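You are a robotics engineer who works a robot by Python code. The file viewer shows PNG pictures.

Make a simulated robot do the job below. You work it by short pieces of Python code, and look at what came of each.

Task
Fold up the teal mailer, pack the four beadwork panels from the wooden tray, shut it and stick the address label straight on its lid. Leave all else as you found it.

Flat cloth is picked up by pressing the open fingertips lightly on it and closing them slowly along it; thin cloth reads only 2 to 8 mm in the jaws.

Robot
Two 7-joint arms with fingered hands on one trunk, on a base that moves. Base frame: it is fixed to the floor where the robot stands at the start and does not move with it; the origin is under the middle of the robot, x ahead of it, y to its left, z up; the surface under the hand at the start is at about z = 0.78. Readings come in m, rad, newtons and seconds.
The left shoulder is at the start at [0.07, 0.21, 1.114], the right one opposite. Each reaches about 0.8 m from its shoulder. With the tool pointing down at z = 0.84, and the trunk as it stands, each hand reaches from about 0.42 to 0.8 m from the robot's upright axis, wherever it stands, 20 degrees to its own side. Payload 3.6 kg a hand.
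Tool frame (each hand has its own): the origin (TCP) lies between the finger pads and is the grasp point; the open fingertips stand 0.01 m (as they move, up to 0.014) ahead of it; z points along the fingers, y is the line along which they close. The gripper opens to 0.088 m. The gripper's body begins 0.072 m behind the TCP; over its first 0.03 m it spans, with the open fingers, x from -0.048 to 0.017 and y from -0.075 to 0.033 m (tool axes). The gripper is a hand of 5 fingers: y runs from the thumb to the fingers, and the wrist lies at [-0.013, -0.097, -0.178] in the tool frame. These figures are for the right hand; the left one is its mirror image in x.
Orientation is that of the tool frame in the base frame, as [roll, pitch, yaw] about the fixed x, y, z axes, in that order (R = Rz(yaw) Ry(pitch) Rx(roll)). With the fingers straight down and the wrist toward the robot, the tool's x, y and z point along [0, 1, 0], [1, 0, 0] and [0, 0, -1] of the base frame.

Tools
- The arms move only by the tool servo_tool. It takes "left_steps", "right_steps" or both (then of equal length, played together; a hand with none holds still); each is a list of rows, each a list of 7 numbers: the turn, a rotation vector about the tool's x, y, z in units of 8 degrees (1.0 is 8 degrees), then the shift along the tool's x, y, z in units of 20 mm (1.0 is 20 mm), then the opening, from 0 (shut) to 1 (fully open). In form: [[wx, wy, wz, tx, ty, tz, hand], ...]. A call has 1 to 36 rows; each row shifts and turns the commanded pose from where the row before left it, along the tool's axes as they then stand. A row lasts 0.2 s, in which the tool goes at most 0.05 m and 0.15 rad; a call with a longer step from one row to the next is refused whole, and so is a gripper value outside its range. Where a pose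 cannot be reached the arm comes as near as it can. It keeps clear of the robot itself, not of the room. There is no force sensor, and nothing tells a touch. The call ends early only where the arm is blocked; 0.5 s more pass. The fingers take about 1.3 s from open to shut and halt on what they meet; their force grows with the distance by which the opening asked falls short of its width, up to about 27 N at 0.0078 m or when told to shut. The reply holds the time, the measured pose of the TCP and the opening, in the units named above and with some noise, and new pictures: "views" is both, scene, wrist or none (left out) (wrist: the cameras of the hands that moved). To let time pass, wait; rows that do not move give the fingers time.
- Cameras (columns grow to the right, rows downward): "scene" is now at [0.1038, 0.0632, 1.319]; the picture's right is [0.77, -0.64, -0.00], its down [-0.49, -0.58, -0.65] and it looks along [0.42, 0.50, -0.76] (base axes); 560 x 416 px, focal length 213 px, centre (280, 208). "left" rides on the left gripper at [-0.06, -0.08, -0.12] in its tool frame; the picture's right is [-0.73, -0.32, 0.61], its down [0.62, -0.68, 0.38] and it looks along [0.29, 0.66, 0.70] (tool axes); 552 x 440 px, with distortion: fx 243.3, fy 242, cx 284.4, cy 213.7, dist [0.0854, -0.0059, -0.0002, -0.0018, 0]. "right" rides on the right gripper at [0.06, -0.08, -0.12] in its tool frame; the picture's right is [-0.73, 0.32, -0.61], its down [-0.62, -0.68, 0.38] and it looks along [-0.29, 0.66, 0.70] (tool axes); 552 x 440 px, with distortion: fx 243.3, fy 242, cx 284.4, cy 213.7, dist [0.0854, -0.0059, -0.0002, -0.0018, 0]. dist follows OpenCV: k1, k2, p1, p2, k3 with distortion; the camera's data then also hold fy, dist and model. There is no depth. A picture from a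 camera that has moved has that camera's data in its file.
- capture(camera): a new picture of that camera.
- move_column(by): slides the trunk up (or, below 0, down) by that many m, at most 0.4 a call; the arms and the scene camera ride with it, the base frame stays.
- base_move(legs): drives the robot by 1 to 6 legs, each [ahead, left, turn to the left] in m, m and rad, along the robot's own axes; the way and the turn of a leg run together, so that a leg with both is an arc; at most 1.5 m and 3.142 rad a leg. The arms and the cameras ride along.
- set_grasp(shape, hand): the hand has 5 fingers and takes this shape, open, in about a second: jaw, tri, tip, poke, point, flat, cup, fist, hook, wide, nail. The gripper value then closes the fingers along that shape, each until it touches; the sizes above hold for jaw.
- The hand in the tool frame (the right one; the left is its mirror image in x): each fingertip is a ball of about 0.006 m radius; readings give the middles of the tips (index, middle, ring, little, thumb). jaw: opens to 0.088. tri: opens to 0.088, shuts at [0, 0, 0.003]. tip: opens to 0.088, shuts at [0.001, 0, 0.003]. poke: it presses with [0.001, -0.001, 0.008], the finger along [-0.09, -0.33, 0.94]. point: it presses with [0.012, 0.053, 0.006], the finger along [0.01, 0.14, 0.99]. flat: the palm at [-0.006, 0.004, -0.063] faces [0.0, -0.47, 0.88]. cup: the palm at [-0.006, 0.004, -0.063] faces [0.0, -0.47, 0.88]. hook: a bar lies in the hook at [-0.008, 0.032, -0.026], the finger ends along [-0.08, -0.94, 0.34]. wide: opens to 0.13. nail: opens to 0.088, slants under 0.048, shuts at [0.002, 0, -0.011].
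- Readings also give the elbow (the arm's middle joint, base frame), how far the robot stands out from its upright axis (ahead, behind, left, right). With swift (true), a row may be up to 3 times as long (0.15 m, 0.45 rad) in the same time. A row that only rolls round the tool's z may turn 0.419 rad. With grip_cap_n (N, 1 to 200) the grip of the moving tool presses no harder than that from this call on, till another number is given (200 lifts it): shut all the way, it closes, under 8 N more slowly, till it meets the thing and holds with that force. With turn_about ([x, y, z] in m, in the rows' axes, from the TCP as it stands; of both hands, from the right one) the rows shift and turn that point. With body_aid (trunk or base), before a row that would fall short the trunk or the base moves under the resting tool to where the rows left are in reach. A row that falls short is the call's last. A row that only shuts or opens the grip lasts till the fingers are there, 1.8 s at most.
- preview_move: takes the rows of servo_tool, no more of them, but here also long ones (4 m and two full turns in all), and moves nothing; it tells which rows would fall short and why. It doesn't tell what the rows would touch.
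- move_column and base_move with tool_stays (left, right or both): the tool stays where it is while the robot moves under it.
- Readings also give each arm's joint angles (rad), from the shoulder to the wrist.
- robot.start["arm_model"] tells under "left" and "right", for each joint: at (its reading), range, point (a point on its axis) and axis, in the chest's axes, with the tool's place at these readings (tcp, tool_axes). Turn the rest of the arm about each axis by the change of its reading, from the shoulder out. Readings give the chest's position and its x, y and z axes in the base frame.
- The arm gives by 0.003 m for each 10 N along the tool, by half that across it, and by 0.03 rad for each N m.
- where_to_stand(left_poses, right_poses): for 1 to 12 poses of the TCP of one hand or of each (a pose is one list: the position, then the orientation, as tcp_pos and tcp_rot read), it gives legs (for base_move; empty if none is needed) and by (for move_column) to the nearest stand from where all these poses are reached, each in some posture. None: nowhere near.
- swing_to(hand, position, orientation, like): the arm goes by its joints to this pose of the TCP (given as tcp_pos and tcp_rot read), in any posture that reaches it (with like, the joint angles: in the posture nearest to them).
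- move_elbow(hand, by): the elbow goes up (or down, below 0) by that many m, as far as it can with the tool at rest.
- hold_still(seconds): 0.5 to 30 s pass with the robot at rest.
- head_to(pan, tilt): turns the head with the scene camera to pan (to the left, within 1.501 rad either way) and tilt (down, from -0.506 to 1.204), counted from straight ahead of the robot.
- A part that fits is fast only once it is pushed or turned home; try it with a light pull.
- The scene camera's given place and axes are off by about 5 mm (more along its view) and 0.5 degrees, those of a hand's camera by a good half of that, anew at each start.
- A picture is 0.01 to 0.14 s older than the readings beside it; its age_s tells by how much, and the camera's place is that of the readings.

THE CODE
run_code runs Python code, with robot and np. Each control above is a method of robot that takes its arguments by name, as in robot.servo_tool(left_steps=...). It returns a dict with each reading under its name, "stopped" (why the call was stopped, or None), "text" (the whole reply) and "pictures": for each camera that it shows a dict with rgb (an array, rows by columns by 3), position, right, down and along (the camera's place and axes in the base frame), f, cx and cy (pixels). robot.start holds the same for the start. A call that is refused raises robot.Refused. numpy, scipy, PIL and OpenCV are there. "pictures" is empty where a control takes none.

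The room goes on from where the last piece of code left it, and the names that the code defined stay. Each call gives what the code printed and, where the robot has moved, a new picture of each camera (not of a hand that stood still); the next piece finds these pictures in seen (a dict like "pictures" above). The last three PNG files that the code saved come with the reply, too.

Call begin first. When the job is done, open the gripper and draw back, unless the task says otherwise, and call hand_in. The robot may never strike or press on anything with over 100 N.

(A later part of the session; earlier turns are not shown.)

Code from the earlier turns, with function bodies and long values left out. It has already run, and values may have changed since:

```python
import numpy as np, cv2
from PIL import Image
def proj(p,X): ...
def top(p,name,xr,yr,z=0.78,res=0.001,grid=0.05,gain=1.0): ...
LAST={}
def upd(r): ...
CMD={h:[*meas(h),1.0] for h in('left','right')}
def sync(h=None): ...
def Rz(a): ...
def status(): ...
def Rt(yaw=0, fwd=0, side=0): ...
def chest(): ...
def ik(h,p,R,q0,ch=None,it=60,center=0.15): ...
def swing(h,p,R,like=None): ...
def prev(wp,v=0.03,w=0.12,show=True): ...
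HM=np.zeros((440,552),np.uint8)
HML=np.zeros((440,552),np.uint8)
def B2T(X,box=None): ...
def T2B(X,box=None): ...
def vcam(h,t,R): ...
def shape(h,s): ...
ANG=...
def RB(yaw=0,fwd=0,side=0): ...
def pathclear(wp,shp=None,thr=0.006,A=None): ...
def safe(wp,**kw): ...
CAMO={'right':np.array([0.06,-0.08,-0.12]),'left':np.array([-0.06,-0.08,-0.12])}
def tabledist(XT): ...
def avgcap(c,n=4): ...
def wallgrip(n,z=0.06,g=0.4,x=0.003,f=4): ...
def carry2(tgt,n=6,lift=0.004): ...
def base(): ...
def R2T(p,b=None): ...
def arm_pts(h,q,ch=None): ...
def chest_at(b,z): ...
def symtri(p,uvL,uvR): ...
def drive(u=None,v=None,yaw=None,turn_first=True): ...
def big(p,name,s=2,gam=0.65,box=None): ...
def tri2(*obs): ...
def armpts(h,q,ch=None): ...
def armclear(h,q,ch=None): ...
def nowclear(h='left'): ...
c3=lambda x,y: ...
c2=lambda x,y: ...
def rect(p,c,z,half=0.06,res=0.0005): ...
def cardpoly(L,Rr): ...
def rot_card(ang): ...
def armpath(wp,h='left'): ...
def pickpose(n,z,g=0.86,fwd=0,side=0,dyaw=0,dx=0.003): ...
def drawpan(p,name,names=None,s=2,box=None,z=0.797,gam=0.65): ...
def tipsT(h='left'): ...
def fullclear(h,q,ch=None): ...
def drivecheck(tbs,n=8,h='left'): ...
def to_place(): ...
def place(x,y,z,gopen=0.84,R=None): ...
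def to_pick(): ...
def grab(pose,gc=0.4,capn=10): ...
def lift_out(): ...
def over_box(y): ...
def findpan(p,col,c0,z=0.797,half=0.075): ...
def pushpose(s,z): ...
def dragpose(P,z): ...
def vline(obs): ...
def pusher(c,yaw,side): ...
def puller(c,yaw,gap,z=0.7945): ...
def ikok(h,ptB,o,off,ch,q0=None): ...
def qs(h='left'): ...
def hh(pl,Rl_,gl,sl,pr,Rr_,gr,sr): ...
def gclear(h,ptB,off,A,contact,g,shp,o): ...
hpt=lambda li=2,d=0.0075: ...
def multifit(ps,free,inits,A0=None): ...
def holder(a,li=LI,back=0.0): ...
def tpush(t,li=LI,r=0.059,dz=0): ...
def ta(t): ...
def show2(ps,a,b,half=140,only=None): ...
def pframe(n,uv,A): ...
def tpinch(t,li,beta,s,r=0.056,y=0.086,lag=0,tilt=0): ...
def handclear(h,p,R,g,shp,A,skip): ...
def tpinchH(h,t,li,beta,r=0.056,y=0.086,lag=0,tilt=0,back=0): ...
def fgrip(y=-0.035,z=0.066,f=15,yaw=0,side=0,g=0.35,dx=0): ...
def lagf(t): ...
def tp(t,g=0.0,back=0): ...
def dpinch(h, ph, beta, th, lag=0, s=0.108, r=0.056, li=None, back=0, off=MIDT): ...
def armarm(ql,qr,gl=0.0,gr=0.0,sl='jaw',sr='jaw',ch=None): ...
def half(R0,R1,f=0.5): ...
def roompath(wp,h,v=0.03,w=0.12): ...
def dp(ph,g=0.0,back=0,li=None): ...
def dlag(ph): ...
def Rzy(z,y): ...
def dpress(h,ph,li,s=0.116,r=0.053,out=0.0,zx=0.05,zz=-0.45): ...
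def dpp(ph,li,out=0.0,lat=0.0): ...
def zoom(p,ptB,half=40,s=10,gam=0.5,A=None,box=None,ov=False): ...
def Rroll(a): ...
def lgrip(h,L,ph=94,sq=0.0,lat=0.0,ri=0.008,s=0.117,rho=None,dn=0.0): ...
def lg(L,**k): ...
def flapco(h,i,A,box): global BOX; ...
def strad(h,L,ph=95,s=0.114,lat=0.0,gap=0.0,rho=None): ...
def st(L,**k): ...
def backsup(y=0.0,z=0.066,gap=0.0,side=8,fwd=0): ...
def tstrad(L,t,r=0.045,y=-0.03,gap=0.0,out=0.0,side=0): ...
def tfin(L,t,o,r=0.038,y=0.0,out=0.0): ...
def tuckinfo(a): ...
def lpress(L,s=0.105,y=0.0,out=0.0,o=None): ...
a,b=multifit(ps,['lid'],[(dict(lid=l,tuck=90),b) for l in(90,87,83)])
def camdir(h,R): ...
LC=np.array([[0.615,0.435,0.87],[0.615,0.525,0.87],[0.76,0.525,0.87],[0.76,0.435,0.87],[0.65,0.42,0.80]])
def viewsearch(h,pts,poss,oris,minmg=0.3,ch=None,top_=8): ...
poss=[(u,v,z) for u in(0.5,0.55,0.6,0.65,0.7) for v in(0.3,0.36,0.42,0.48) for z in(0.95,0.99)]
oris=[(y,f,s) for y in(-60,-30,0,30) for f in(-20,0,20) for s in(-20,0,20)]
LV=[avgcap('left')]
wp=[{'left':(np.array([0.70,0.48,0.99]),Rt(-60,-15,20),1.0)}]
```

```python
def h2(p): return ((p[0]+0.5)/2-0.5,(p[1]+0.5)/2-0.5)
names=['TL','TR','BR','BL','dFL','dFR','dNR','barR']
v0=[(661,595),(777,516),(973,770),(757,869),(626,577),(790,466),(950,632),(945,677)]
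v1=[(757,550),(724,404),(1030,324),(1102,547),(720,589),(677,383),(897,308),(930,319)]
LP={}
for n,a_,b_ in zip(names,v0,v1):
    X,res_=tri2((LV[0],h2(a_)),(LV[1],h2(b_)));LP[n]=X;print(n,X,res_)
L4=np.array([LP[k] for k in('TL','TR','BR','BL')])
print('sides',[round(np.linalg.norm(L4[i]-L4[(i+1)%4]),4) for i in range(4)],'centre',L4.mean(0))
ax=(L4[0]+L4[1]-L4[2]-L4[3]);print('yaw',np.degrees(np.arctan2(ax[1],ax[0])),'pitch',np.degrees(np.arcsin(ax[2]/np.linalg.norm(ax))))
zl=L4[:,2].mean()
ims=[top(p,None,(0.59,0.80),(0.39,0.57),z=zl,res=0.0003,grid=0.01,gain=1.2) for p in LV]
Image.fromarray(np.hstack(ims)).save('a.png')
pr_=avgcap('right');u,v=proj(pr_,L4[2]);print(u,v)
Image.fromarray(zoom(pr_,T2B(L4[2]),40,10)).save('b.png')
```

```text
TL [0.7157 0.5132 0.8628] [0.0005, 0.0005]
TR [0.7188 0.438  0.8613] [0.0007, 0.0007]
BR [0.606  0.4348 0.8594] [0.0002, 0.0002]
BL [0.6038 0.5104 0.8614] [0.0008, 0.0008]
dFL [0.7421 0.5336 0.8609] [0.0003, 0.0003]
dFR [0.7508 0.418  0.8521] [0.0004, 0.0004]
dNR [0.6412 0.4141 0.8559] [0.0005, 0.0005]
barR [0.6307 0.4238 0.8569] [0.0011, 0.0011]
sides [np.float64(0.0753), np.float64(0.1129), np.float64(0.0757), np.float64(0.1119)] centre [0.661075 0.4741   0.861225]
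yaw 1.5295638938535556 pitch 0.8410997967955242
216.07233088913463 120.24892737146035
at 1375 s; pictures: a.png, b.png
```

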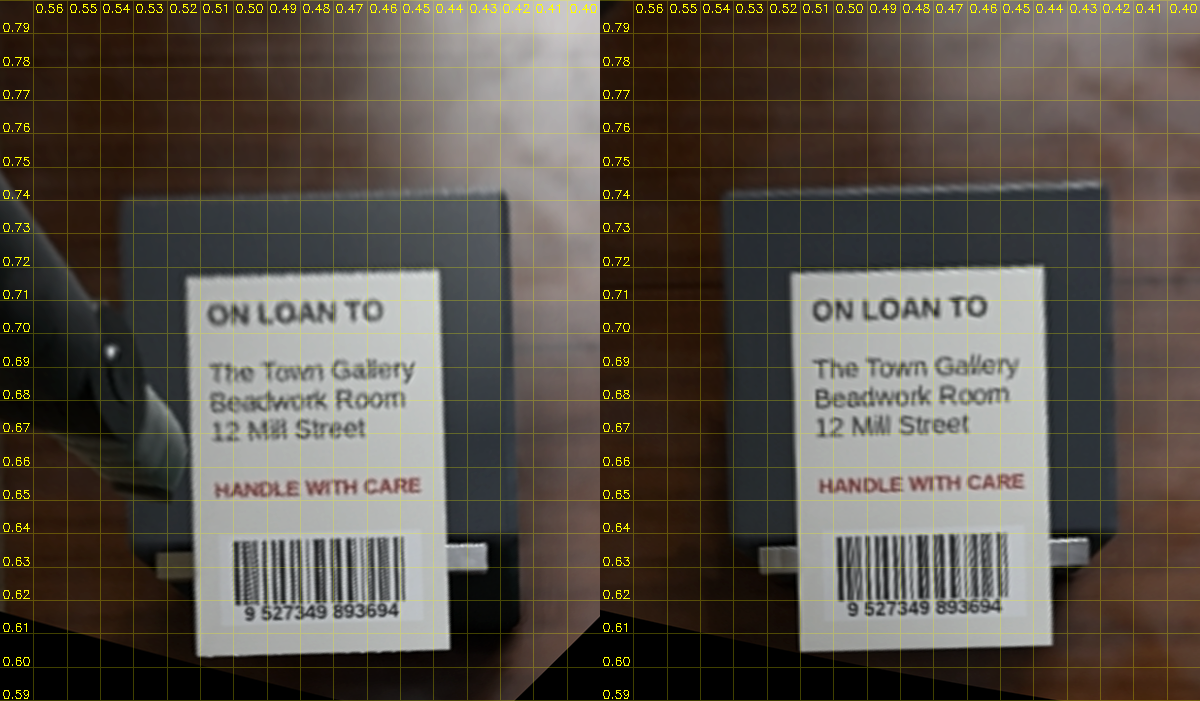

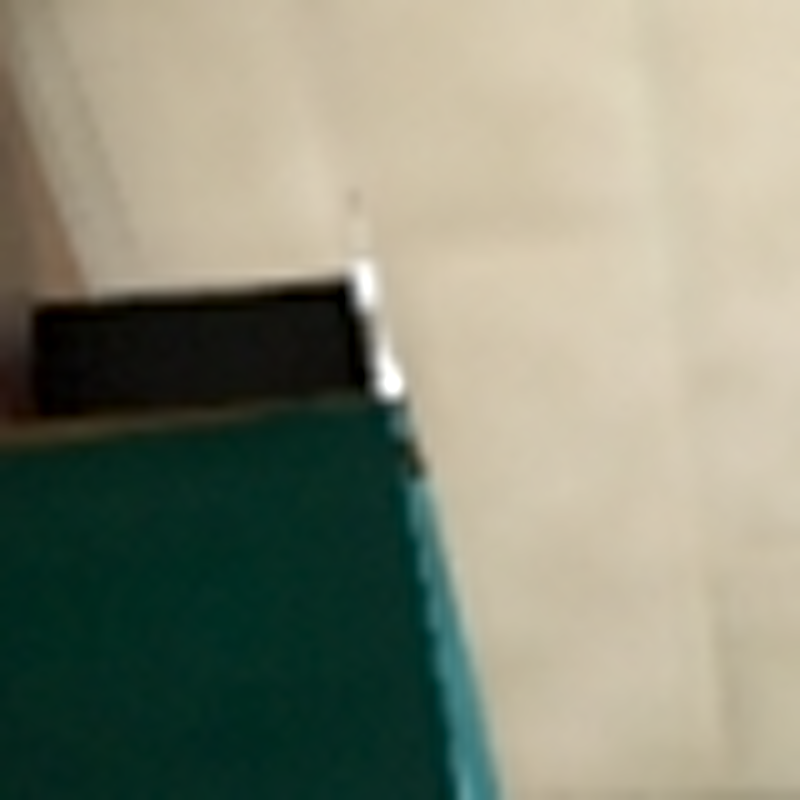

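```python
DISP=(0.628,0.75,0.412,0.537,0.862)
pr,Rr=CMD['right'][:2]
wp=[{'left':(np.array([0.60,0.38,1.01]),Rt(-40,10,5),1.0),'right':(np.array([0.44,-0.06,0.96]),None,1.0)},{'left':(R2T([0.33,0.30,1.0]),Rt(-25,15,0),1.0),'right':(np.array([0.43,-0.15,1.0]),None,1.0)}]
print(R2T([0.33,0.30,1.0]));roompath(wp,'left');armpath(wp,'right')
r=safe(wp);qs('left')
for i in range(3):
    if LAST['left_joint angles'][1]<1.4: break
    r=upd(robot.move_elbow(hand='left',by=-0.1));qs('left')
sync('left');CMD['left'][2]=1.0
```

```text
[0.51048051 0.24001351 1.        ]
left wall 0.069 dispenser 0.115 table 0.197
card 0.288 box 0.129 margin 0.22 ikerr 0.0000
left hand would fall short: row 11 (row 11: joint 4 at its end (1 is at the shoulder); short by 0.006 m and 0.017 rad; the last pose is in reach with the trunk moved by 0.05 m; with body_aid the robot looks for a place from which the rows are in reach)
Traceback (most recent call last):
  File "code307", line 5, in <module>
    r=safe(wp);qs('left')
  File "code68", line 3, in safe
    if not prev(wp,kw.get('v',0.03),kw.get('w',0.12)): raise RuntimeError('NOT RUN: out of reach')
                                                       ^^^^^^^^^^^^^^^^^^^^^^^^^^^^^^^^^^^^^^^^^^^
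RuntimeError: NOT RUN: out of reach
at 1378 s; pictures: scene
```

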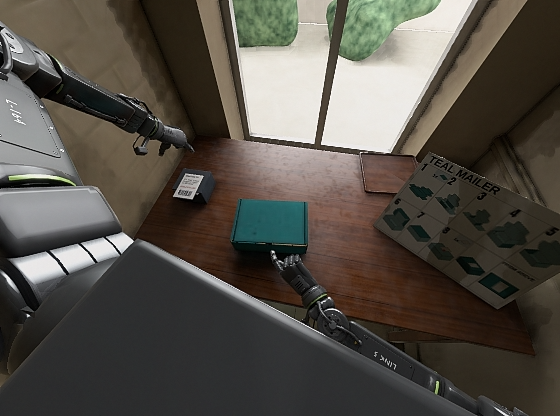

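```python
import inspect
status()
```

```text
left [0.7007 0.4805 0.9882] z [ 0.16  0.39 -0.91] y [ 0.56 -0.79 -0.24] w 0.0773 tip q [-0.815, 2.161, -0.267, 1.41, 0.265, 0.344, 1.026] elbow [0.438 0.435 1.394]
right [0.4435 0.0451 0.8967] z [ 0.81  0.22 -0.54] y [0.14 0.83 0.54] w 0.0807 point q [0.25, 0.531, -1.464, 1.883, -1.403, -0.433, 1.075] elbow [ 0.174 -0.336  1.03 ]
base [0.118 0.028 0.   ] -13.9 chest z 1.2998 out [0.503, 0.267, 0.625, 0.4]
at 1378 s; pictures: none, as the robot has not moved
```

```python
wp=[{'right':((0.41,0.0,0.93),None,None)},{'right':((0.42,-0.08,0.98),Rt(25,35,-20),None)},{'right':((0.43,-0.19,1.0),Rt(0,20,0),None)}]
pathclear(wp,thr=0.02);print(prev(wp))
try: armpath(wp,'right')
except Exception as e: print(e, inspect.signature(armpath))
for tgt,o in [((0.53,0.26,0.98),(-25,15,0)),((0.54,0.28,1.0),(-25,15,0)),((0.55,0.3,1.02),(-25,15,0))]:
    wl=[{'left':((0.68,0.45,1.01),None,None)},{'left':(tgt,Rt(*o),None)}]
    print(tgt,prev(wl));roompath(wl,'left')
```

```text
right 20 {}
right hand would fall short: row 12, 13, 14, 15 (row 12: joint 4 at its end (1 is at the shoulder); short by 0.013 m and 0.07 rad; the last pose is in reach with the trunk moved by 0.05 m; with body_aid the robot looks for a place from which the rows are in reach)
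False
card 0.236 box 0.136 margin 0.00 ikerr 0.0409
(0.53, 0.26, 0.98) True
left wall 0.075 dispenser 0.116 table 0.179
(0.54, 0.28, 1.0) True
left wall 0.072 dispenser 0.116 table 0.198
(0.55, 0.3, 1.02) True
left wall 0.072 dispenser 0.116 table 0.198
at 1380 s; pictures: scene
```

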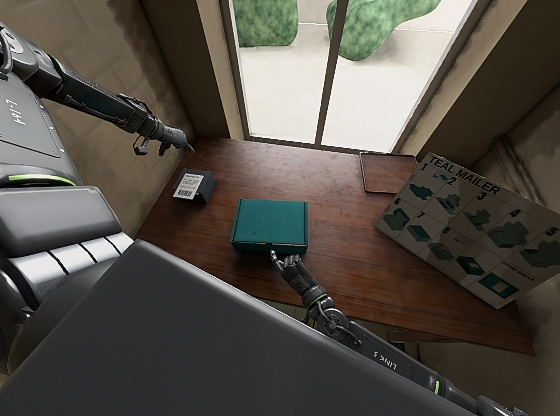

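```python
wp=[{'right':((0.415,0.01,0.91),None,None)},{'right':((0.44,-0.08,0.93),Rt(30,45,-25),None)},{'right':((0.47,-0.17,0.93),Rt(10,40,0),None)}]
pathclear(wp,thr=0.02);armpath(wp,'right');safe(wp)
wl=[{'left':((0.68,0.45,1.01),None,None)},{'left':((0.53,0.26,0.98),Rt(-25,15,0),None)}]
safe(wl)
status()
```

```text
right 18 {}
card 0.222 box 0.137 margin 0.35 ikerr 0.0000
right at [ 0.4702 -0.1713  0.9297] err mm [ 0.2 -1.3 -0.3] deg [0.1 0.2 0.1] w 0.0807
left at [0.5305 0.2591 0.9794] err mm [ 0.5 -0.9 -0.6] deg [-0.1 -0.1  0.2] w 0.0773
left [0.5305 0.2591 0.9794] z [ 0.24 -0.11 -0.97] y [ 0.88 -0.4   0.26] w 0.0773 tip q [0.719, 1.752, -1.613, 2.407, -0.44, -0.543, 1.796] elbow [0.291 0.517 1.323]
right [ 0.4696 -0.1704  0.9295] z [ 0.63  0.11 -0.77] y [0.76 0.13 0.64] w 0.0807 point q [0.119, 0.955, -1.152, 2.162, -1.042, -0.735, 1.703] elbow [ 0.112 -0.429  1.104]
base [0.118 0.028 0.   ] -13.9 chest z 1.2991 out [0.433, 0.267, 0.583, 0.515]
at 1388 s; pictures: scene, right, left
```

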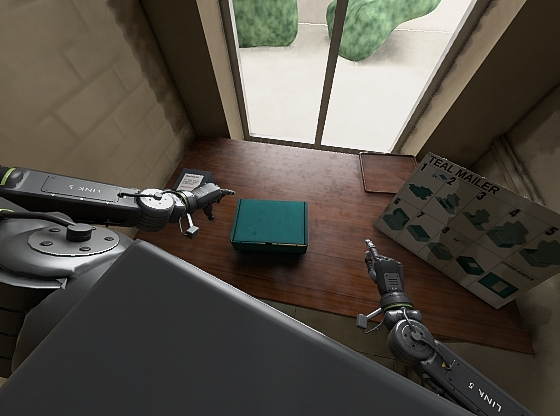

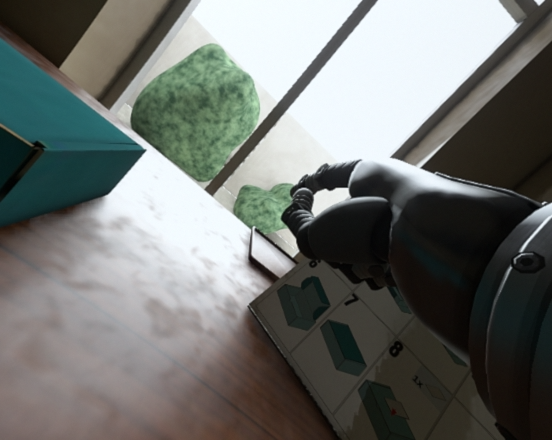

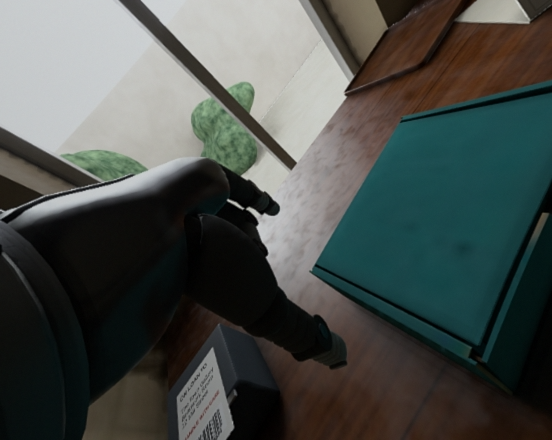

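```python
for i in range(2):
    if LAST['left_joint angles'][1]>1.3:
        r=upd(robot.move_elbow(hand='left',by=-0.08));print(r['stopped'],LAST['left_joint angles'])
sync('left');status()
PICK=(np.array([0.617,0.473,0.861]),Rt(1.5,60,0))
PLACE=(B2T(np.array([-0.042,-0.019,0.10])),RB(0,72,0))
print(PLACE[0])
def evalpose(h,p,R,ch,seeds):
    best=None
    for q0 in seeds:
        q,e,mg,el=ik(h,p,R,q0,ch,it=40)
        if e>0.001: continue
        X,r_,_,_=armpts(h,q,ch);wall=(0.655-X[:,1]-r_).min();tb=(tabledist(X)-r_).min()
        sc=min(mg,0.5)+min(wall,0.06)*3+min(tb,0.04)*5
        if best is None or sc>best[0]: best=(sc,q,mg,wall,tb,el)
    return best
seeds=[[1.3,1.2,-1.5,1.9,1.8,-0.6,-0.5],[0.5,0.7,-1.4,2.0,-0.4,-1.0,1.8],[0.3,0.4,-0.5,1.6,-1.0,0.3,0.5]]
res=[]
for b in [(0.0,0.03,0),(0.0,0.03,10),(0.05,0.03,10),(-0.05,0.03,0),(-0.05,0.0,10),(0.0,-0.05,0),(0.0,-0.03,10),(0.05,0.03,0)]:
    for z in (1.2,1.3):
        ch=chest_at(b,z);a=evalpose('left',*PICK,ch,seeds);c=evalpose('left',*PLACE,ch,seeds)
        f=lambda x:'none' if x is None else 'mg %.2f wall %.3f tb %.3f q %s'%(x[2],x[3],x[4],np.round(x[1],1))
        print(b,z,'|',f(a),'|',f(c))
```

```text
None [1.801, 1.937, -2.506, 2.414, 0.089, -0.476, 1.084]
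None [1.801, 1.937, -2.506, 2.414, 0.087, -0.476, 1.086]
left [0.5315 0.2595 0.9801] z [ 0.24 -0.11 -0.97] y [ 0.88 -0.41  0.26] w 0.0773 tip q [1.801, 1.937, -2.506, 2.414, 0.087, -0.476, 1.086] elbow [0.224 0.518 1.25 ]
right [ 0.4695 -0.1703  0.9295] z [ 0.63  0.11 -0.77] y [0.76 0.13 0.64] w 0.0807 point q [0.136, 0.963, -1.168, 2.176, -1.03, -0.747, 1.7] elbow [ 0.114 -0.429  1.102]
base [0.118 0.028 0.   ] -13.9 chest z 1.2965 out [0.433, 0.267, 0.578, 0.516]
[0.53484941 0.10674441 0.88      ]
(0.0, 0.03, 0) 1.2 | mg 0.66 wall 0.115 tb 0.041 q [ 0.6  1.  -1.1  1.1  1.5  0.8 -0.2] | mg 0.51 wall 0.337 tb 0.018 q [ 0.   0.1 -0.6  1.5 -2.  -0.9  2. ]
(0.0, 0.03, 0) 1.3 | none | mg 0.18 wall 0.336 tb 0.018 q [ 0.3  0.1 -1.   1.  -1.9 -1.2  2.3]
(0.0, 0.03, 10) 1.2 | mg 0.80 wall 0.130 tb 0.041 q [ 0.7  0.7 -1.1  0.9  1.1  0.6 -0. ] | mg 0.33 wall 0.300 tb 0.018 q [ 0.3  0.2 -1.1  1.4 -1.7 -1.1  2. ]
(0.0, 0.03, 10) 1.3 | none | mg 0.18 wall 0.350 tb 0.018 q [ 0.4 -0.  -1.2  0.8 -1.8 -1.2  2.4]
(0.05, 0.03, 10) 1.2 | mg 0.73 wall 0.107 tb 0.041 q [ 0.6  0.9 -1.1  1.2  1.4  0.7 -0.2] | mg 0.32 wall 0.290 tb 0.018 q [ 0.2  0.2 -1.1  1.6 -1.7 -1.1  1.9]
(0.05, 0.03, 10) 1.3 | mg 0.43 wall 0.130 tb 0.041 q [ 0.6  0.5 -1.1  0.5  1.   0.9  0.2] | mg 0.19 wall 0.333 tb 0.018 q [ 0.2  0.1 -1.1  1.  -1.9 -1.2  2.3]
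(-0.05, 0.03, 0) 1.2 | mg 0.77 wall 0.130 tb 0.041 q [ 0.6  0.8 -1.   0.8  1.1  0.6  0.1] | mg 0.31 wall 0.301 tb 0.018 q [ 0.4  0.3 -1.   1.4 -1.6 -1.1  2. ]
(-0.05, 0.03, 0) 1.3 | none | mg 0.17 wall 0.358 tb 0.018 q [ 0.4  0.1 -1.1  0.8 -1.8 -1.2  2.4]
(-0.05, 0.0, 10) 1.2 | none | mg 0.35 wall 0.320 tb 0.018 q [ 0.5  0.2 -1.1  1.2 -1.6 -1.1  2.1]
(-0.05, 0.0, 10) 1.3 | none | mg 0.18 wall 0.380 tb 0.018 q [ 0.5 -0.1 -1.3  0.5 -1.7 -1.2  2.6]
(0.0, -0.05, 0) 1.2 | mg 0.65 wall 0.130 tb 0.041 q [ 0.4  0.4  0.6  0.7  2.1 -0.8 -2.1] | mg 0.32 wall 0.307 tb 0.018 q [ 0.2  0.5 -0.9  1.6 -1.6 -1.1  2. ]
(0.0, -0.05, 0) 1.3 | none | mg 0.22 wall 0.357 tb 0.018 q [ 0.2  0.3 -1.   1.1 -1.8 -1.2  2.4]
(0.0, -0.03, 10) 1.2 | mg 0.58 wall 0.130 tb 0.041 q [ 0.6  0.3  0.4  0.6  2.1 -0.8 -2.2] | mg 0.36 wall 0.313 tb 0.018 q [ 0.3  0.3 -1.1  1.5 -1.6 -1.1  2. ]
(0.0, -0.03, 10) 1.3 | none | mg 0.23 wall 0.365 tb 0.018 q [ 0.4  0.1 -1.1  0.9 -1.8 -1.2  2.4]
(0.05, 0.03, 0) 1.2 | mg 0.51 wall 0.089 tb 0.041 q [ 0.5  1.1 -1.3  1.3  1.6  0.9 -0.3] | mg 0.52 wall 0.327 tb 0.018 q [-0.1  0.1 -0.7  1.7 -2.  -0.9  2. ]
(0.05, 0.03, 0) 1.3 | mg 0.64 wall 0.130 tb 0.041 q [ 0.2  0.4  0.2  0.7 -0.4  0.8  0.6] | mg 0.18 wall 0.324 tb 0.018 q [ 0.1  0.2 -0.9  1.2 -2.  -1.2  2.2]
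at 1393 s; pictures: scene
```

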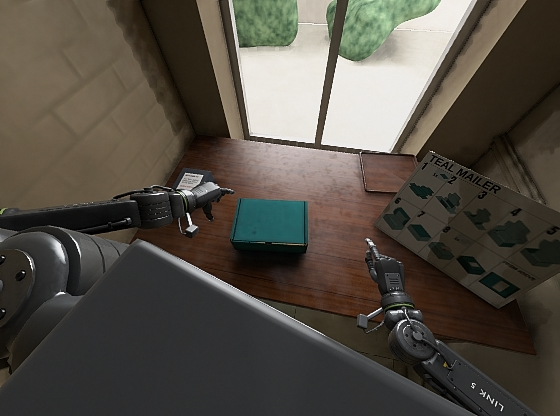

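```python
b=base();d=Rz(-b[2])@np.array([0.0-b[0],0.01-b[1],0])
r=upd(robot.base_move(legs=[[float(d[0]),float(d[1]),0.0]],tool_stays='left'));print(r['stopped']);sync();status()
for i in range(3):
    if LAST['left_joint angles'][1]>1.1:
        r=upd(robot.move_elbow(hand='left',by=-0.08));print(r['stopped'],LAST['left_joint angles'])
sync();status()
```

```text
None
left [0.533  0.2603 0.9787] z [ 0.24 -0.11 -0.97] y [ 0.88 -0.41  0.26] w 0.0773 tip q [1.857, 1.557, -2.473, 2.039, 0.159, -0.328, 1.321] elbow [0.223 0.485 1.285]
right [ 0.3554 -0.1881  0.9301] z [ 0.63  0.11 -0.77] y [0.76 0.13 0.64] w 0.0807 point q [0.133, 0.958, -1.168, 2.162, -1.044, -0.744, 1.71] elbow [-0.004 -0.445  1.104]
base [-0.    0.01  0.  ] -14.0 chest z 1.2989 out [0.512, 0.267, 0.581, 0.515]
None [1.864, 1.566, -2.47, 2.044, 0.194, -0.332, 1.283]
None [1.864, 1.566, -2.47, 2.044, 0.194, -0.332, 1.283]
None [1.864, 1.566, -2.47, 2.044, 0.194, -0.332, 1.283]
left [0.5324 0.2603 0.9791] z [ 0.24 -0.11 -0.97] y [ 0.88 -0.41  0.26] w 0.0773 tip q [1.864, 1.566, -2.47, 2.044, 0.194, -0.332, 1.283] elbow [0.218 0.489 1.281]
right [ 0.3541 -0.1893  0.9302] z [ 0.63  0.11 -0.77] y [0.76 0.13 0.64] w 0.0807 point q [0.134, 0.963, -1.168, 2.173, -1.033, -0.747, 1.703] elbow [-0.004 -0.449  1.104]
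base [-0.    0.01  0.  ] -14.0 chest z 1.2969 out [0.511, 0.267, 0.581, 0.516]
at 1402 s; pictures: scene, right
```

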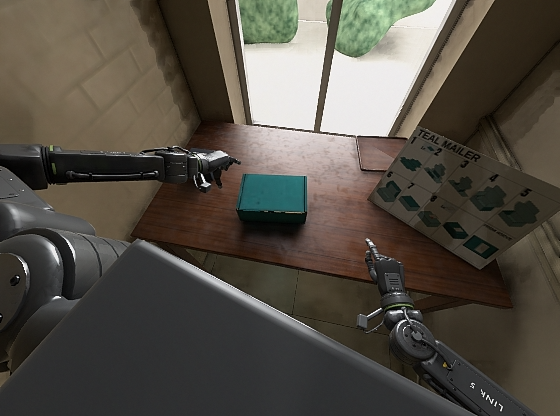

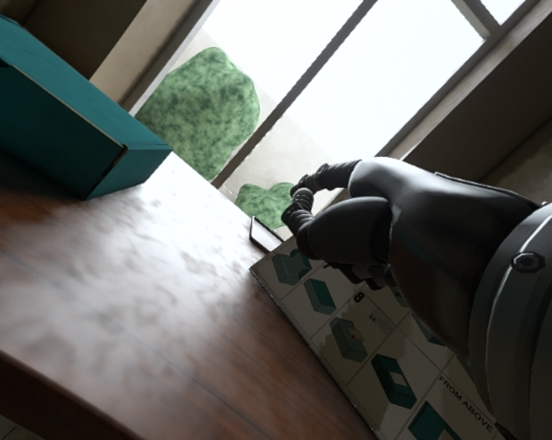

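```python
wl=[{'left':((0.56,0.28,0.98),Rt(-10,60,0),None)}]
roompath(wl,'left');pathclear(wl,thr=0.03);safe(wl)
status()
for i in range(3):
    if LAST['left_joint angles'][1]>1.0:
        r=upd(robot.move_elbow(hand='left',by=-0.06));print(r['stopped'],LAST['left_joint angles'])
sync();shape('left','tri');status()
```

```text
left wall 0.106 dispenser 0.167 table 0.149
left 7 {}
left at [0.561  0.2795 0.9795] err mm [ 1.  -0.5 -0.5] deg [-0.2  0.1  0.1] w 0.0773
left [0.561  0.2795 0.9795] z [ 0.85 -0.15 -0.5 ] y [ 0.49 -0.08  0.87] w 0.0773 tip q [1.047, 1.302, -2.122, 1.812, -1.204, -1.323, 2.632] elbow [0.271 0.456 1.23 ]
right [ 0.3544 -0.1893  0.93  ] z [ 0.63  0.11 -0.77] y [0.76 0.13 0.64] w 0.0807 point q [0.134, 0.965, -1.168, 2.176, -1.031, -0.747, 1.7] elbow [ 1.000e-03 -4.510e-01  1.102e+00]
base [-0.    0.01  0.  ] -14.0 chest z 1.2958 out [0.513, 0.267, 0.568, 0.516]
None [-0.166, 1.218, -0.656, 1.806, -1.442, -0.96, 2.531]
None [-0.435, 0.906, -0.129, 1.812, -1.702, -0.604, 2.527]
left [0.56   0.2786 0.9792] z [ 0.85 -0.15 -0.5 ] y [ 0.5  -0.08  0.86] w 0.0778 tri q [-0.433, 0.906, -0.131, 1.812, -1.703, -0.606, 2.527] elbow [0.127 0.443 1.109]
right [ 0.3541 -0.1895  0.9301] z [ 0.63  0.11 -0.77] y [0.76 0.13 0.64] w 0.0807 point q [0.136, 0.963, -1.168, 2.175, -1.031, -0.747, 1.7] elbow [-0.002 -0.448  1.101]
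base [-0.    0.01  0.  ] -14.0 chest z 1.296 out [0.513, 0.267, 0.524, 0.516]
at 1410 s; pictures: scene, left
```

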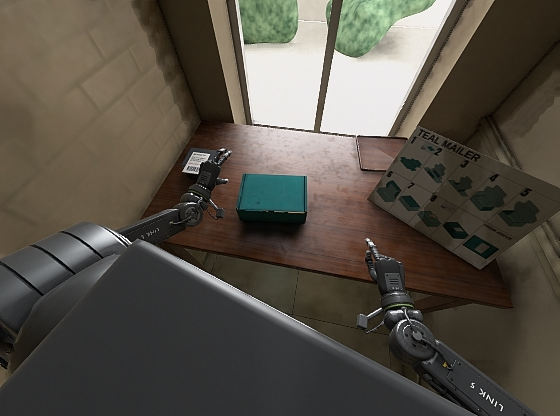

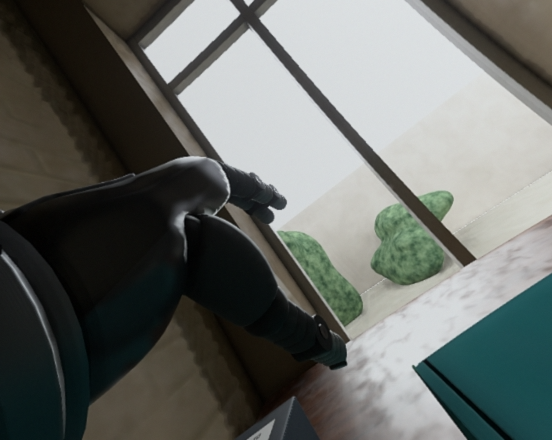

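```python
safe([{'right':((0.44,-0.19,0.95),None,None)}])
r=upd(robot.base_move(legs=[[0.0,0.0,float(np.radians(0-base()[2]))]],tool_stays='both'));print(r['stopped']);sync()
r=upd(robot.move_column(by=float(1.2-chest()[0][2]),tool_stays='both'));print(r['stopped']);sync();status()
q0=np.array(LAST['left_joint angles'])
qf=q0.copy();qf[4]+=np.pi;qf[5]*=-1;qf[6]-=np.pi
for qq in(q0,qf):
    q=qq.copy()
    for p,R in [((0.55,0.45,0.9),PICK[1]),PICK,((0.6,0.45,0.97),Rt(0,75,0)),((0.53,0.1,0.95),RB(0,75,0)),PLACE]:
        q,e,mg,el=ik(h='left',p=np.array(p),R=R,q0=q,it=30,center=0.05);X,r_,_,_=armpts('left',q)
        print(np.round(q,2),'e %.4f mg %.2f wall %.3f tb %.3f'%(e,mg,(0.655-X[:,1]-r_).min(),(tabledist(X)-r_).min()))
    print()
```

```text
right at [ 0.4402 -0.1905  0.9497] err mm [ 0.2 -0.5 -0.3] deg [-0.2  0.  -0.1] w 0.0807
None
None
left [0.5594 0.2775 0.9805] z [ 0.85 -0.15 -0.5 ] y [ 0.49 -0.09  0.86] w 0.0795 tri q [-0.003, 0.888, -0.332, 1.981, -1.052, -0.36, 1.85] elbow [0.098 0.451 0.999]
right [ 0.4416 -0.19    0.9507] z [ 0.63  0.11 -0.77] y [0.76 0.13 0.64] w 0.0807 point q [0.251, 1.255, -0.96, 2.452, -0.564, -0.946, 1.6] elbow [ 0.117 -0.486  1.09 ]
base [-0.001  0.01   0.   ] -0.1 chest z 1.201 out [0.597, 0.267, 0.521, 0.563]
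[-0.11  0.97 -0.27  1.53 -1.87 -0.49  2.83] e 0.0000 mg 0.17 wall 0.125 tb 0.080
[ 0.51  0.96 -1.03  1.04 -1.81 -0.72  3.  ] e 0.0259 mg 0.00 wall 0.130 tb 0.041
[ 0.42  1.11 -0.91  1.38 -1.71 -0.89  2.92] e 0.0000 mg 0.08 wall 0.108 tb 0.097
[ 0.25  0.4  -0.97  1.78 -1.55 -1.14  1.73] e 0.0000 mg 0.27 wall 0.276 tb 0.078
[ 0.2   0.34 -0.94  1.56 -1.66 -1.11  1.93] e 0.0000 mg 0.30 wall 0.292 tb 0.018

[-0.12  0.94 -0.22  1.53  1.22  0.46 -0.29] e 0.0000 mg 0.95 wall 0.130 tb 0.080
[ 0.32  0.85 -0.6   1.04  0.95  0.57  0.06] e 0.0000 mg 0.84 wall 0.130 tb 0.041
[ 0.15  0.92 -0.38  1.38  1.06  0.65 -0.11] e 0.0000 mg 0.76 wall 0.135 tb 0.097
[-0.06  0.06 -0.5   1.78  1.14  0.67 -1.28] e 0.0000 mg 0.46 wall 0.369 tb 0.078
[-0.02  0.11 -0.55  1.56  1.09  0.79 -1.1 ] e 0.0000 mg 0.51 wall 0.355 tb 0.018
at 1418 s; pictures: scene, right
```

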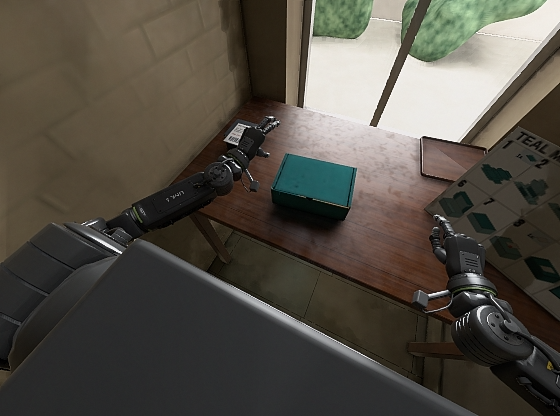

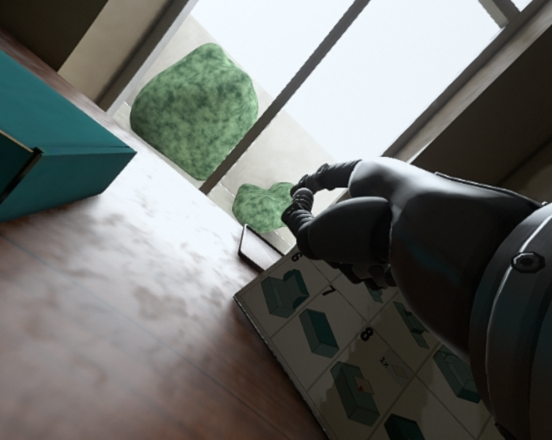

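```python
CMD['left'][2]=1.0
safe([{'left':((0.54,0.30,1.01),Rt(0,55,0),None)}])
q0=np.array(LAST['left_joint angles']);print(q0)
qf=q0.copy();qf[4]+=np.pi;qf[5]*=-1;qf[6]-=np.pi
swing('left',(0.54,0.30,1.01),Rt(0,55,0),like=qf)
status()
```

```text
left at [0.5415 0.3012 1.0089] err mm [ 1.5  1.2 -1.1] deg [ 0.1 -0.   0.3] w 0.0795
[ 0.023  1.073 -0.4    2.173 -0.665 -0.716  1.604]
swing None [ 0.0001 -0.0009  0.0003] [0.065, 1.115, -0.45, 2.183, 2.485, 0.74, -1.504]
left [0.5401 0.2991 1.0103] z [ 0.82 -0.   -0.57] y [ 0.57 -0.    0.82] w 0.0795 tri q [0.065, 1.115, -0.45, 2.183, 2.485, 0.74, -1.504] elbow [0.106 0.491 1.054]
right [ 0.44   -0.1909  0.9502] z [ 0.63  0.11 -0.77] y [0.76 0.13 0.64] w 0.0807 point q [0.253, 1.257, -0.96, 2.456, -0.559, -0.946, 1.599] elbow [ 0.115 -0.485  1.091]
base [-0.001  0.01   0.   ] -0.1 chest z 1.1987 out [0.579, 0.267, 0.558, 0.563]
at 1425 s; pictures: scene, left
```

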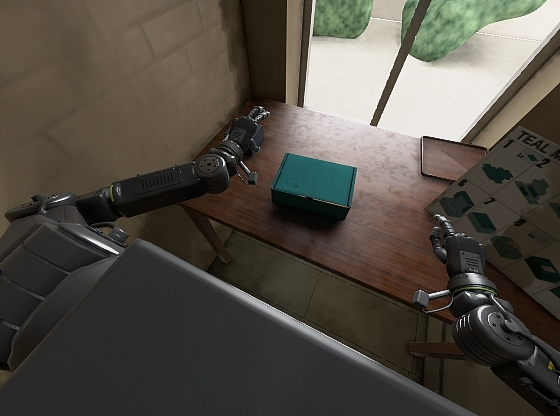

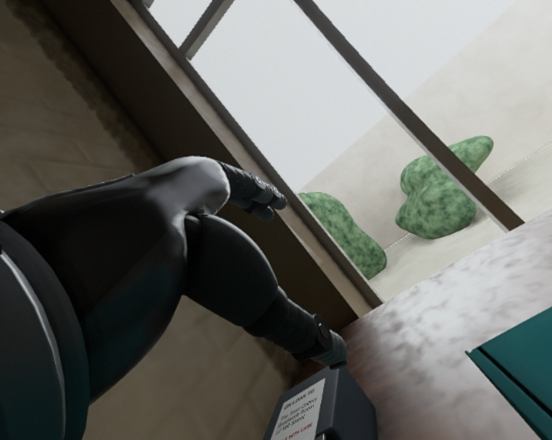

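```python
RP=Rt(1.5,63,0)
wl=[{'left':((0.53,0.42,0.95),RP,0.6)},{'left':((0.55,0.473,0.875),RP,0.35)}]
roompath(wl,'left');safe(wl)
status()
print([k for k in LAST.keys()])
print(LAST.get('left_fingertips'))
p=avgcap('left',3);big(p,'a.png',2,0.6)
LA=p
for X in [(0.7157,0.5132,0.861),(0.7188,0.438,0.861),(0.606,0.4348,0.861),(0.6038,0.5104,0.861)]: print(proj(p,np.array(X)))
```

```text
left wall 0.101 dispenser 0.067 table 0.044
left at [0.5487 0.4732 0.8743] err mm [-1.3  0.2 -0.7] deg [-0.3  0.2 -0. ] w 0.0297
left [0.5487 0.4732 0.8743] z [ 0.89  0.02 -0.46] y [0.46 0.02 0.89] w 0.0297 tri q [-0.016, 0.988, -0.431, 1.356, 1.148, 0.67, -0.11] elbow [0.092 0.47  1.024]
right [ 0.4399 -0.1906  0.9502] z [ 0.63  0.11 -0.77] y [0.76 0.13 0.64] w 0.0807 point q [0.251, 1.257, -0.96, 2.456, -0.562, -0.946, 1.599] elbow [ 0.115 -0.485  1.091]
base [-0.001  0.01   0.   ] -0.1 chest z 1.1992 out [0.569, 0.267, 0.541, 0.563]
['stopped', 'time', 'left_tcp_pos', 'left_tcp_rot', 'left_gripper_width', 'left_shape', 'left_fingertips', 'left_joint angles', 'left_elbow', 'right_tcp_pos', 'right_tcp_rot', 'right_gripper_width', 'right_shape', 'right_fingertips', 'right_joint angles', 'right_elbow', 'trunk travel left (down, up)', 'robot x, y, heading', 'stands out', 'chest position', 'chest axes', 'head pan, tilt', 'arm_model', 'right hand out of reach, approached as far as the arm can', "right joints allow a turn about the tool's z of", "left joints allow a turn about the tool's z of", 'taken', 'left hand out of reach, approached as far as the arm can']
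[[-0.0077, 0.0203, 0.0033], [0.0066, 0.0205, 0.0022], [0.0216, -0.0059, -0.0465], [0.0307, -0.0068, -0.0515], [0.0004, -0.0206, 0.0021]]
[326.61184734 265.92619037]
[377.30755453 230.77414348]
[369.62960571 235.58524797]
[294.65677119 288.09538158]
at 1429 s; pictures: scene, left, a.png
```

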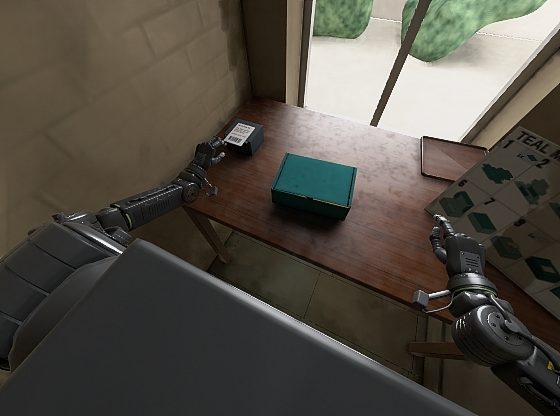

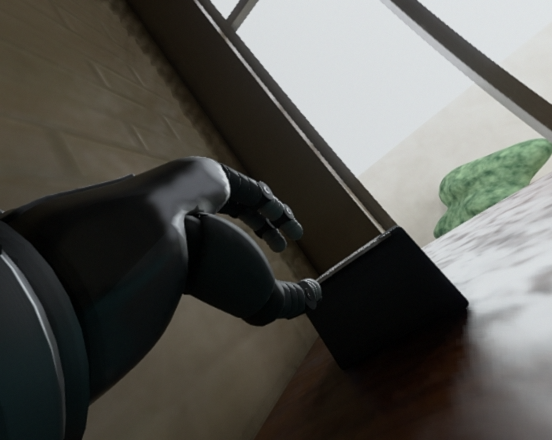

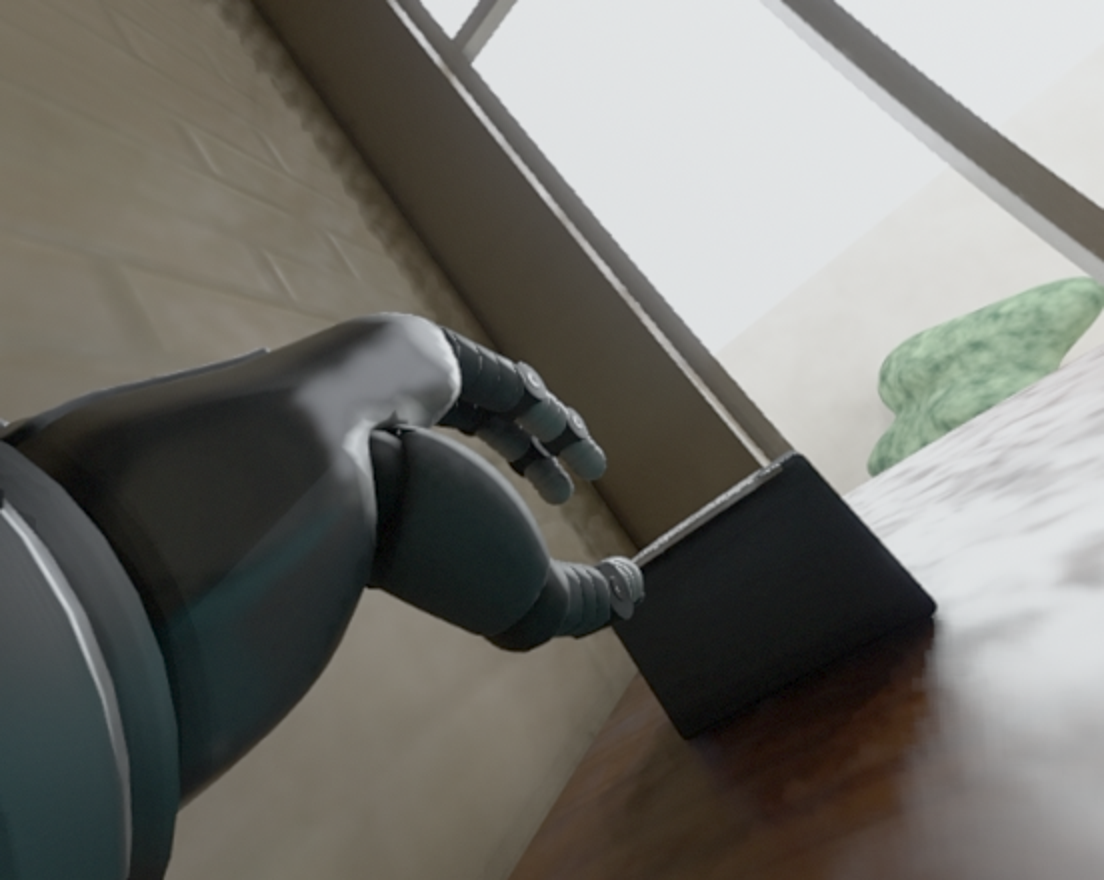

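```python
LAB=np.array([(0.7157,0.5132,0.861),(0.7188,0.438,0.861),(0.606,0.4348,0.861),(0.6038,0.5104,0.861)])
def zv(p,pt,half=60,s=7,polys=(),gam=0.55):
    u,v=proj(p,np.asarray(pt,float));im=np.asarray(p['rgb'],np.float32)
    x0=int(np.clip(u-half,0,im.shape[1]-2*half));y0=int(np.clip(v-half,0,im.shape[0]-2*half))
    c=cv2.resize(im[y0:y0+2*half,x0:x0+2*half],None,fx=s,fy=s,interpolation=cv2.INTER_CUBIC)
    c=(255*np.clip(c/255,0,1)**gam).astype(np.uint8).copy()
    for P in polys:
        uv=(proj(p,np.asarray(P,float))-[x0,y0]+0.5)*s-0.5
        for a in uv: cv2.circle(c,(int(a[0]),int(a[1])),3,(255,0,0),1)
    cv2.putText(c,'%d,%d x%d'%(x0,y0,s),(3,14),0,0.5,(255,255,0),1)
    return c
safe([{'left':((0.56,0.473,0.855),RP,0.35)}]);LB=avgcap('left',3)
safe([{'left':((0.56,0.473,0.90),RP,0.35)}]);LC=avgcap('left',3)
for n,p in zip('abc',(LA,LB,LC)):
    print(p['position']);Image.fromarray(zv(p,(0.61,0.465,0.855),70,7,[LAB])).save(n+'.png')
```

```text
left at [0.5591 0.474  0.8546] err mm [-0.9  1.  -0.4] deg [-0.2  0.1 -0.1] w 0.0309
left at [0.5594 0.4738 0.9004] err mm [-0.6  0.8  0.4] deg [-0.1 -0.2  0.1] w 0.0309
[0.41155447 0.41151801 0.86025383]
[0.42085309 0.41201962 0.84105218]
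[0.42114351 0.41029323 0.88566415]
at 1431 s; pictures: scene, left, a.png, b.png, c.png
```

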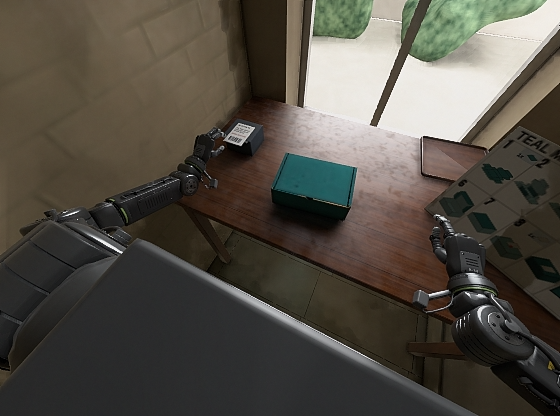

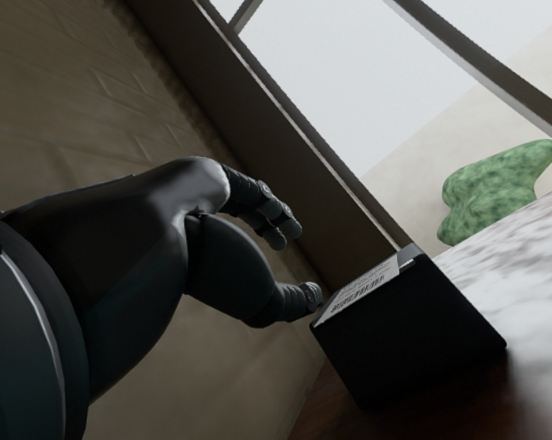

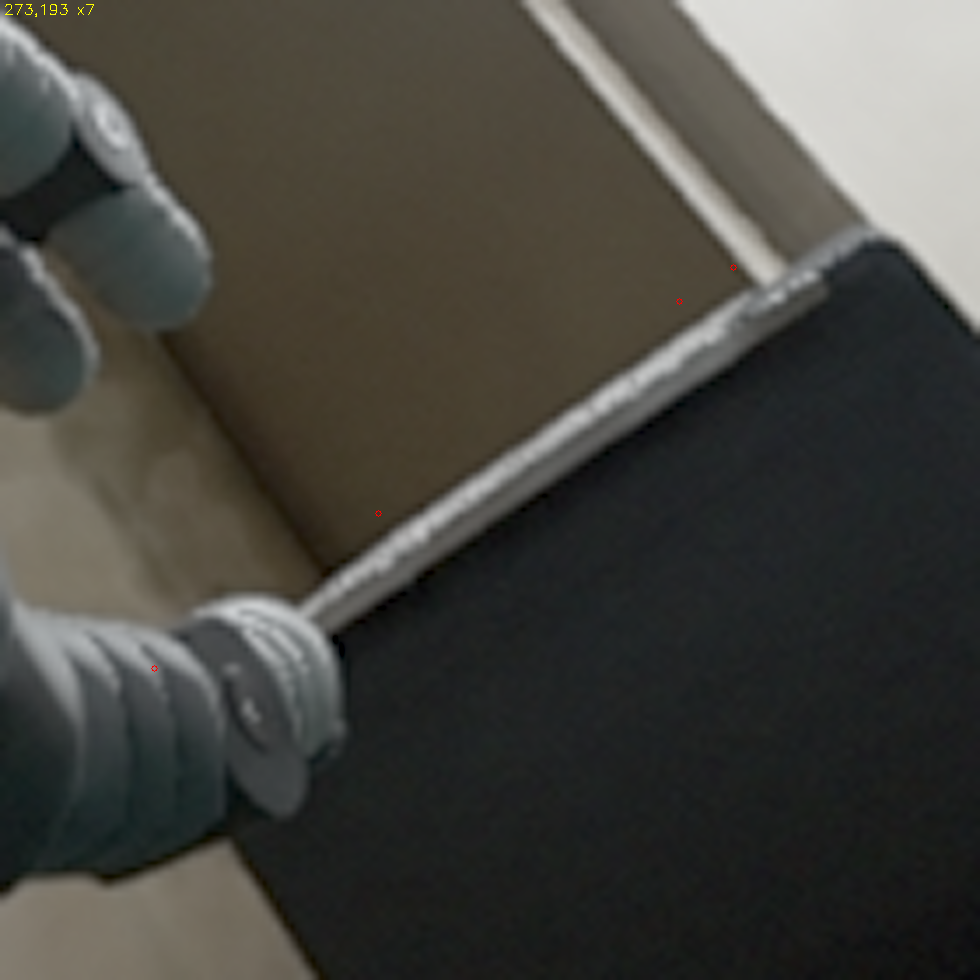

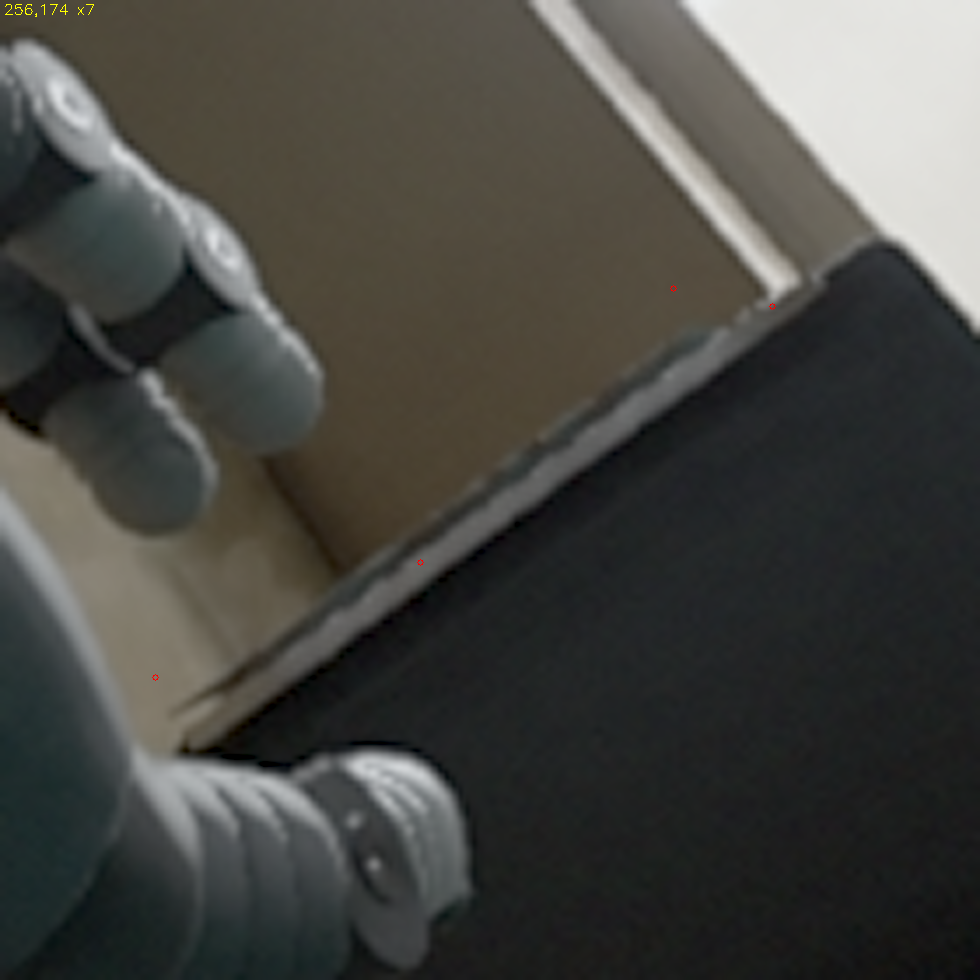

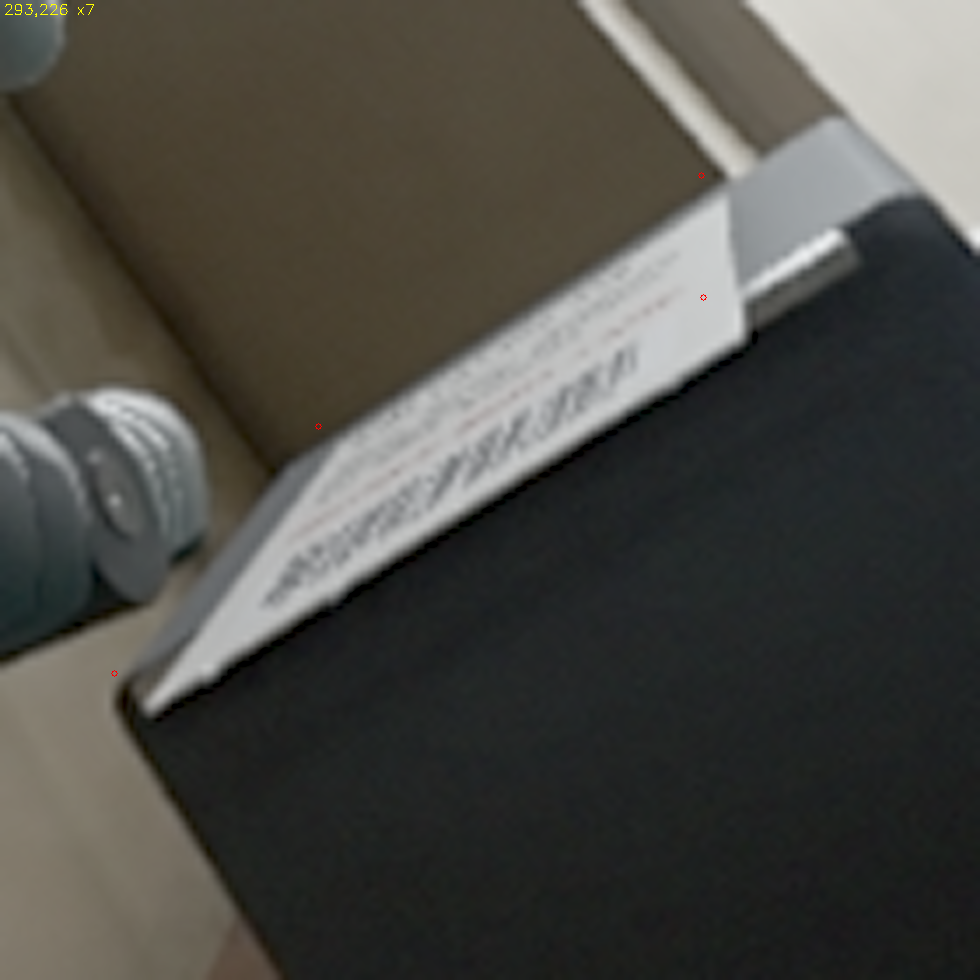

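```python
print(type(LV),len(LV))
for i,p in enumerate(LV if not isinstance(LV,dict) else LV.values()): print(i,np.round(p['position'],3),p['name'])
wl=[{'left':((0.58,0.49,0.95),Rt(1.5,45,0),0.35)},{'left':((0.615,0.52,0.94),Rt(0,25,0),0.35)}]
roompath(wl,'left');safe(wl);LD=avgcap('left',3);print(LD['position'])
Image.fromarray(zv(LD,(0.65,0.47,0.855),80,6,[LAB])).save('a.png')
```

```text
<class 'list'> 2
0 [0.537 0.413 1.068] left
1 [0.591 0.466 1.097] left
left wall 0.077 dispenser 0.068 table 0.107
left at [0.615  0.5211 0.9406] err mm [-0.   1.1  0.6] deg [-0.1 -0.1  0. ] w 0.0311
[0.49465937 0.46257874 1.01534039]
at 1434 s; pictures: scene, left, a.png
```

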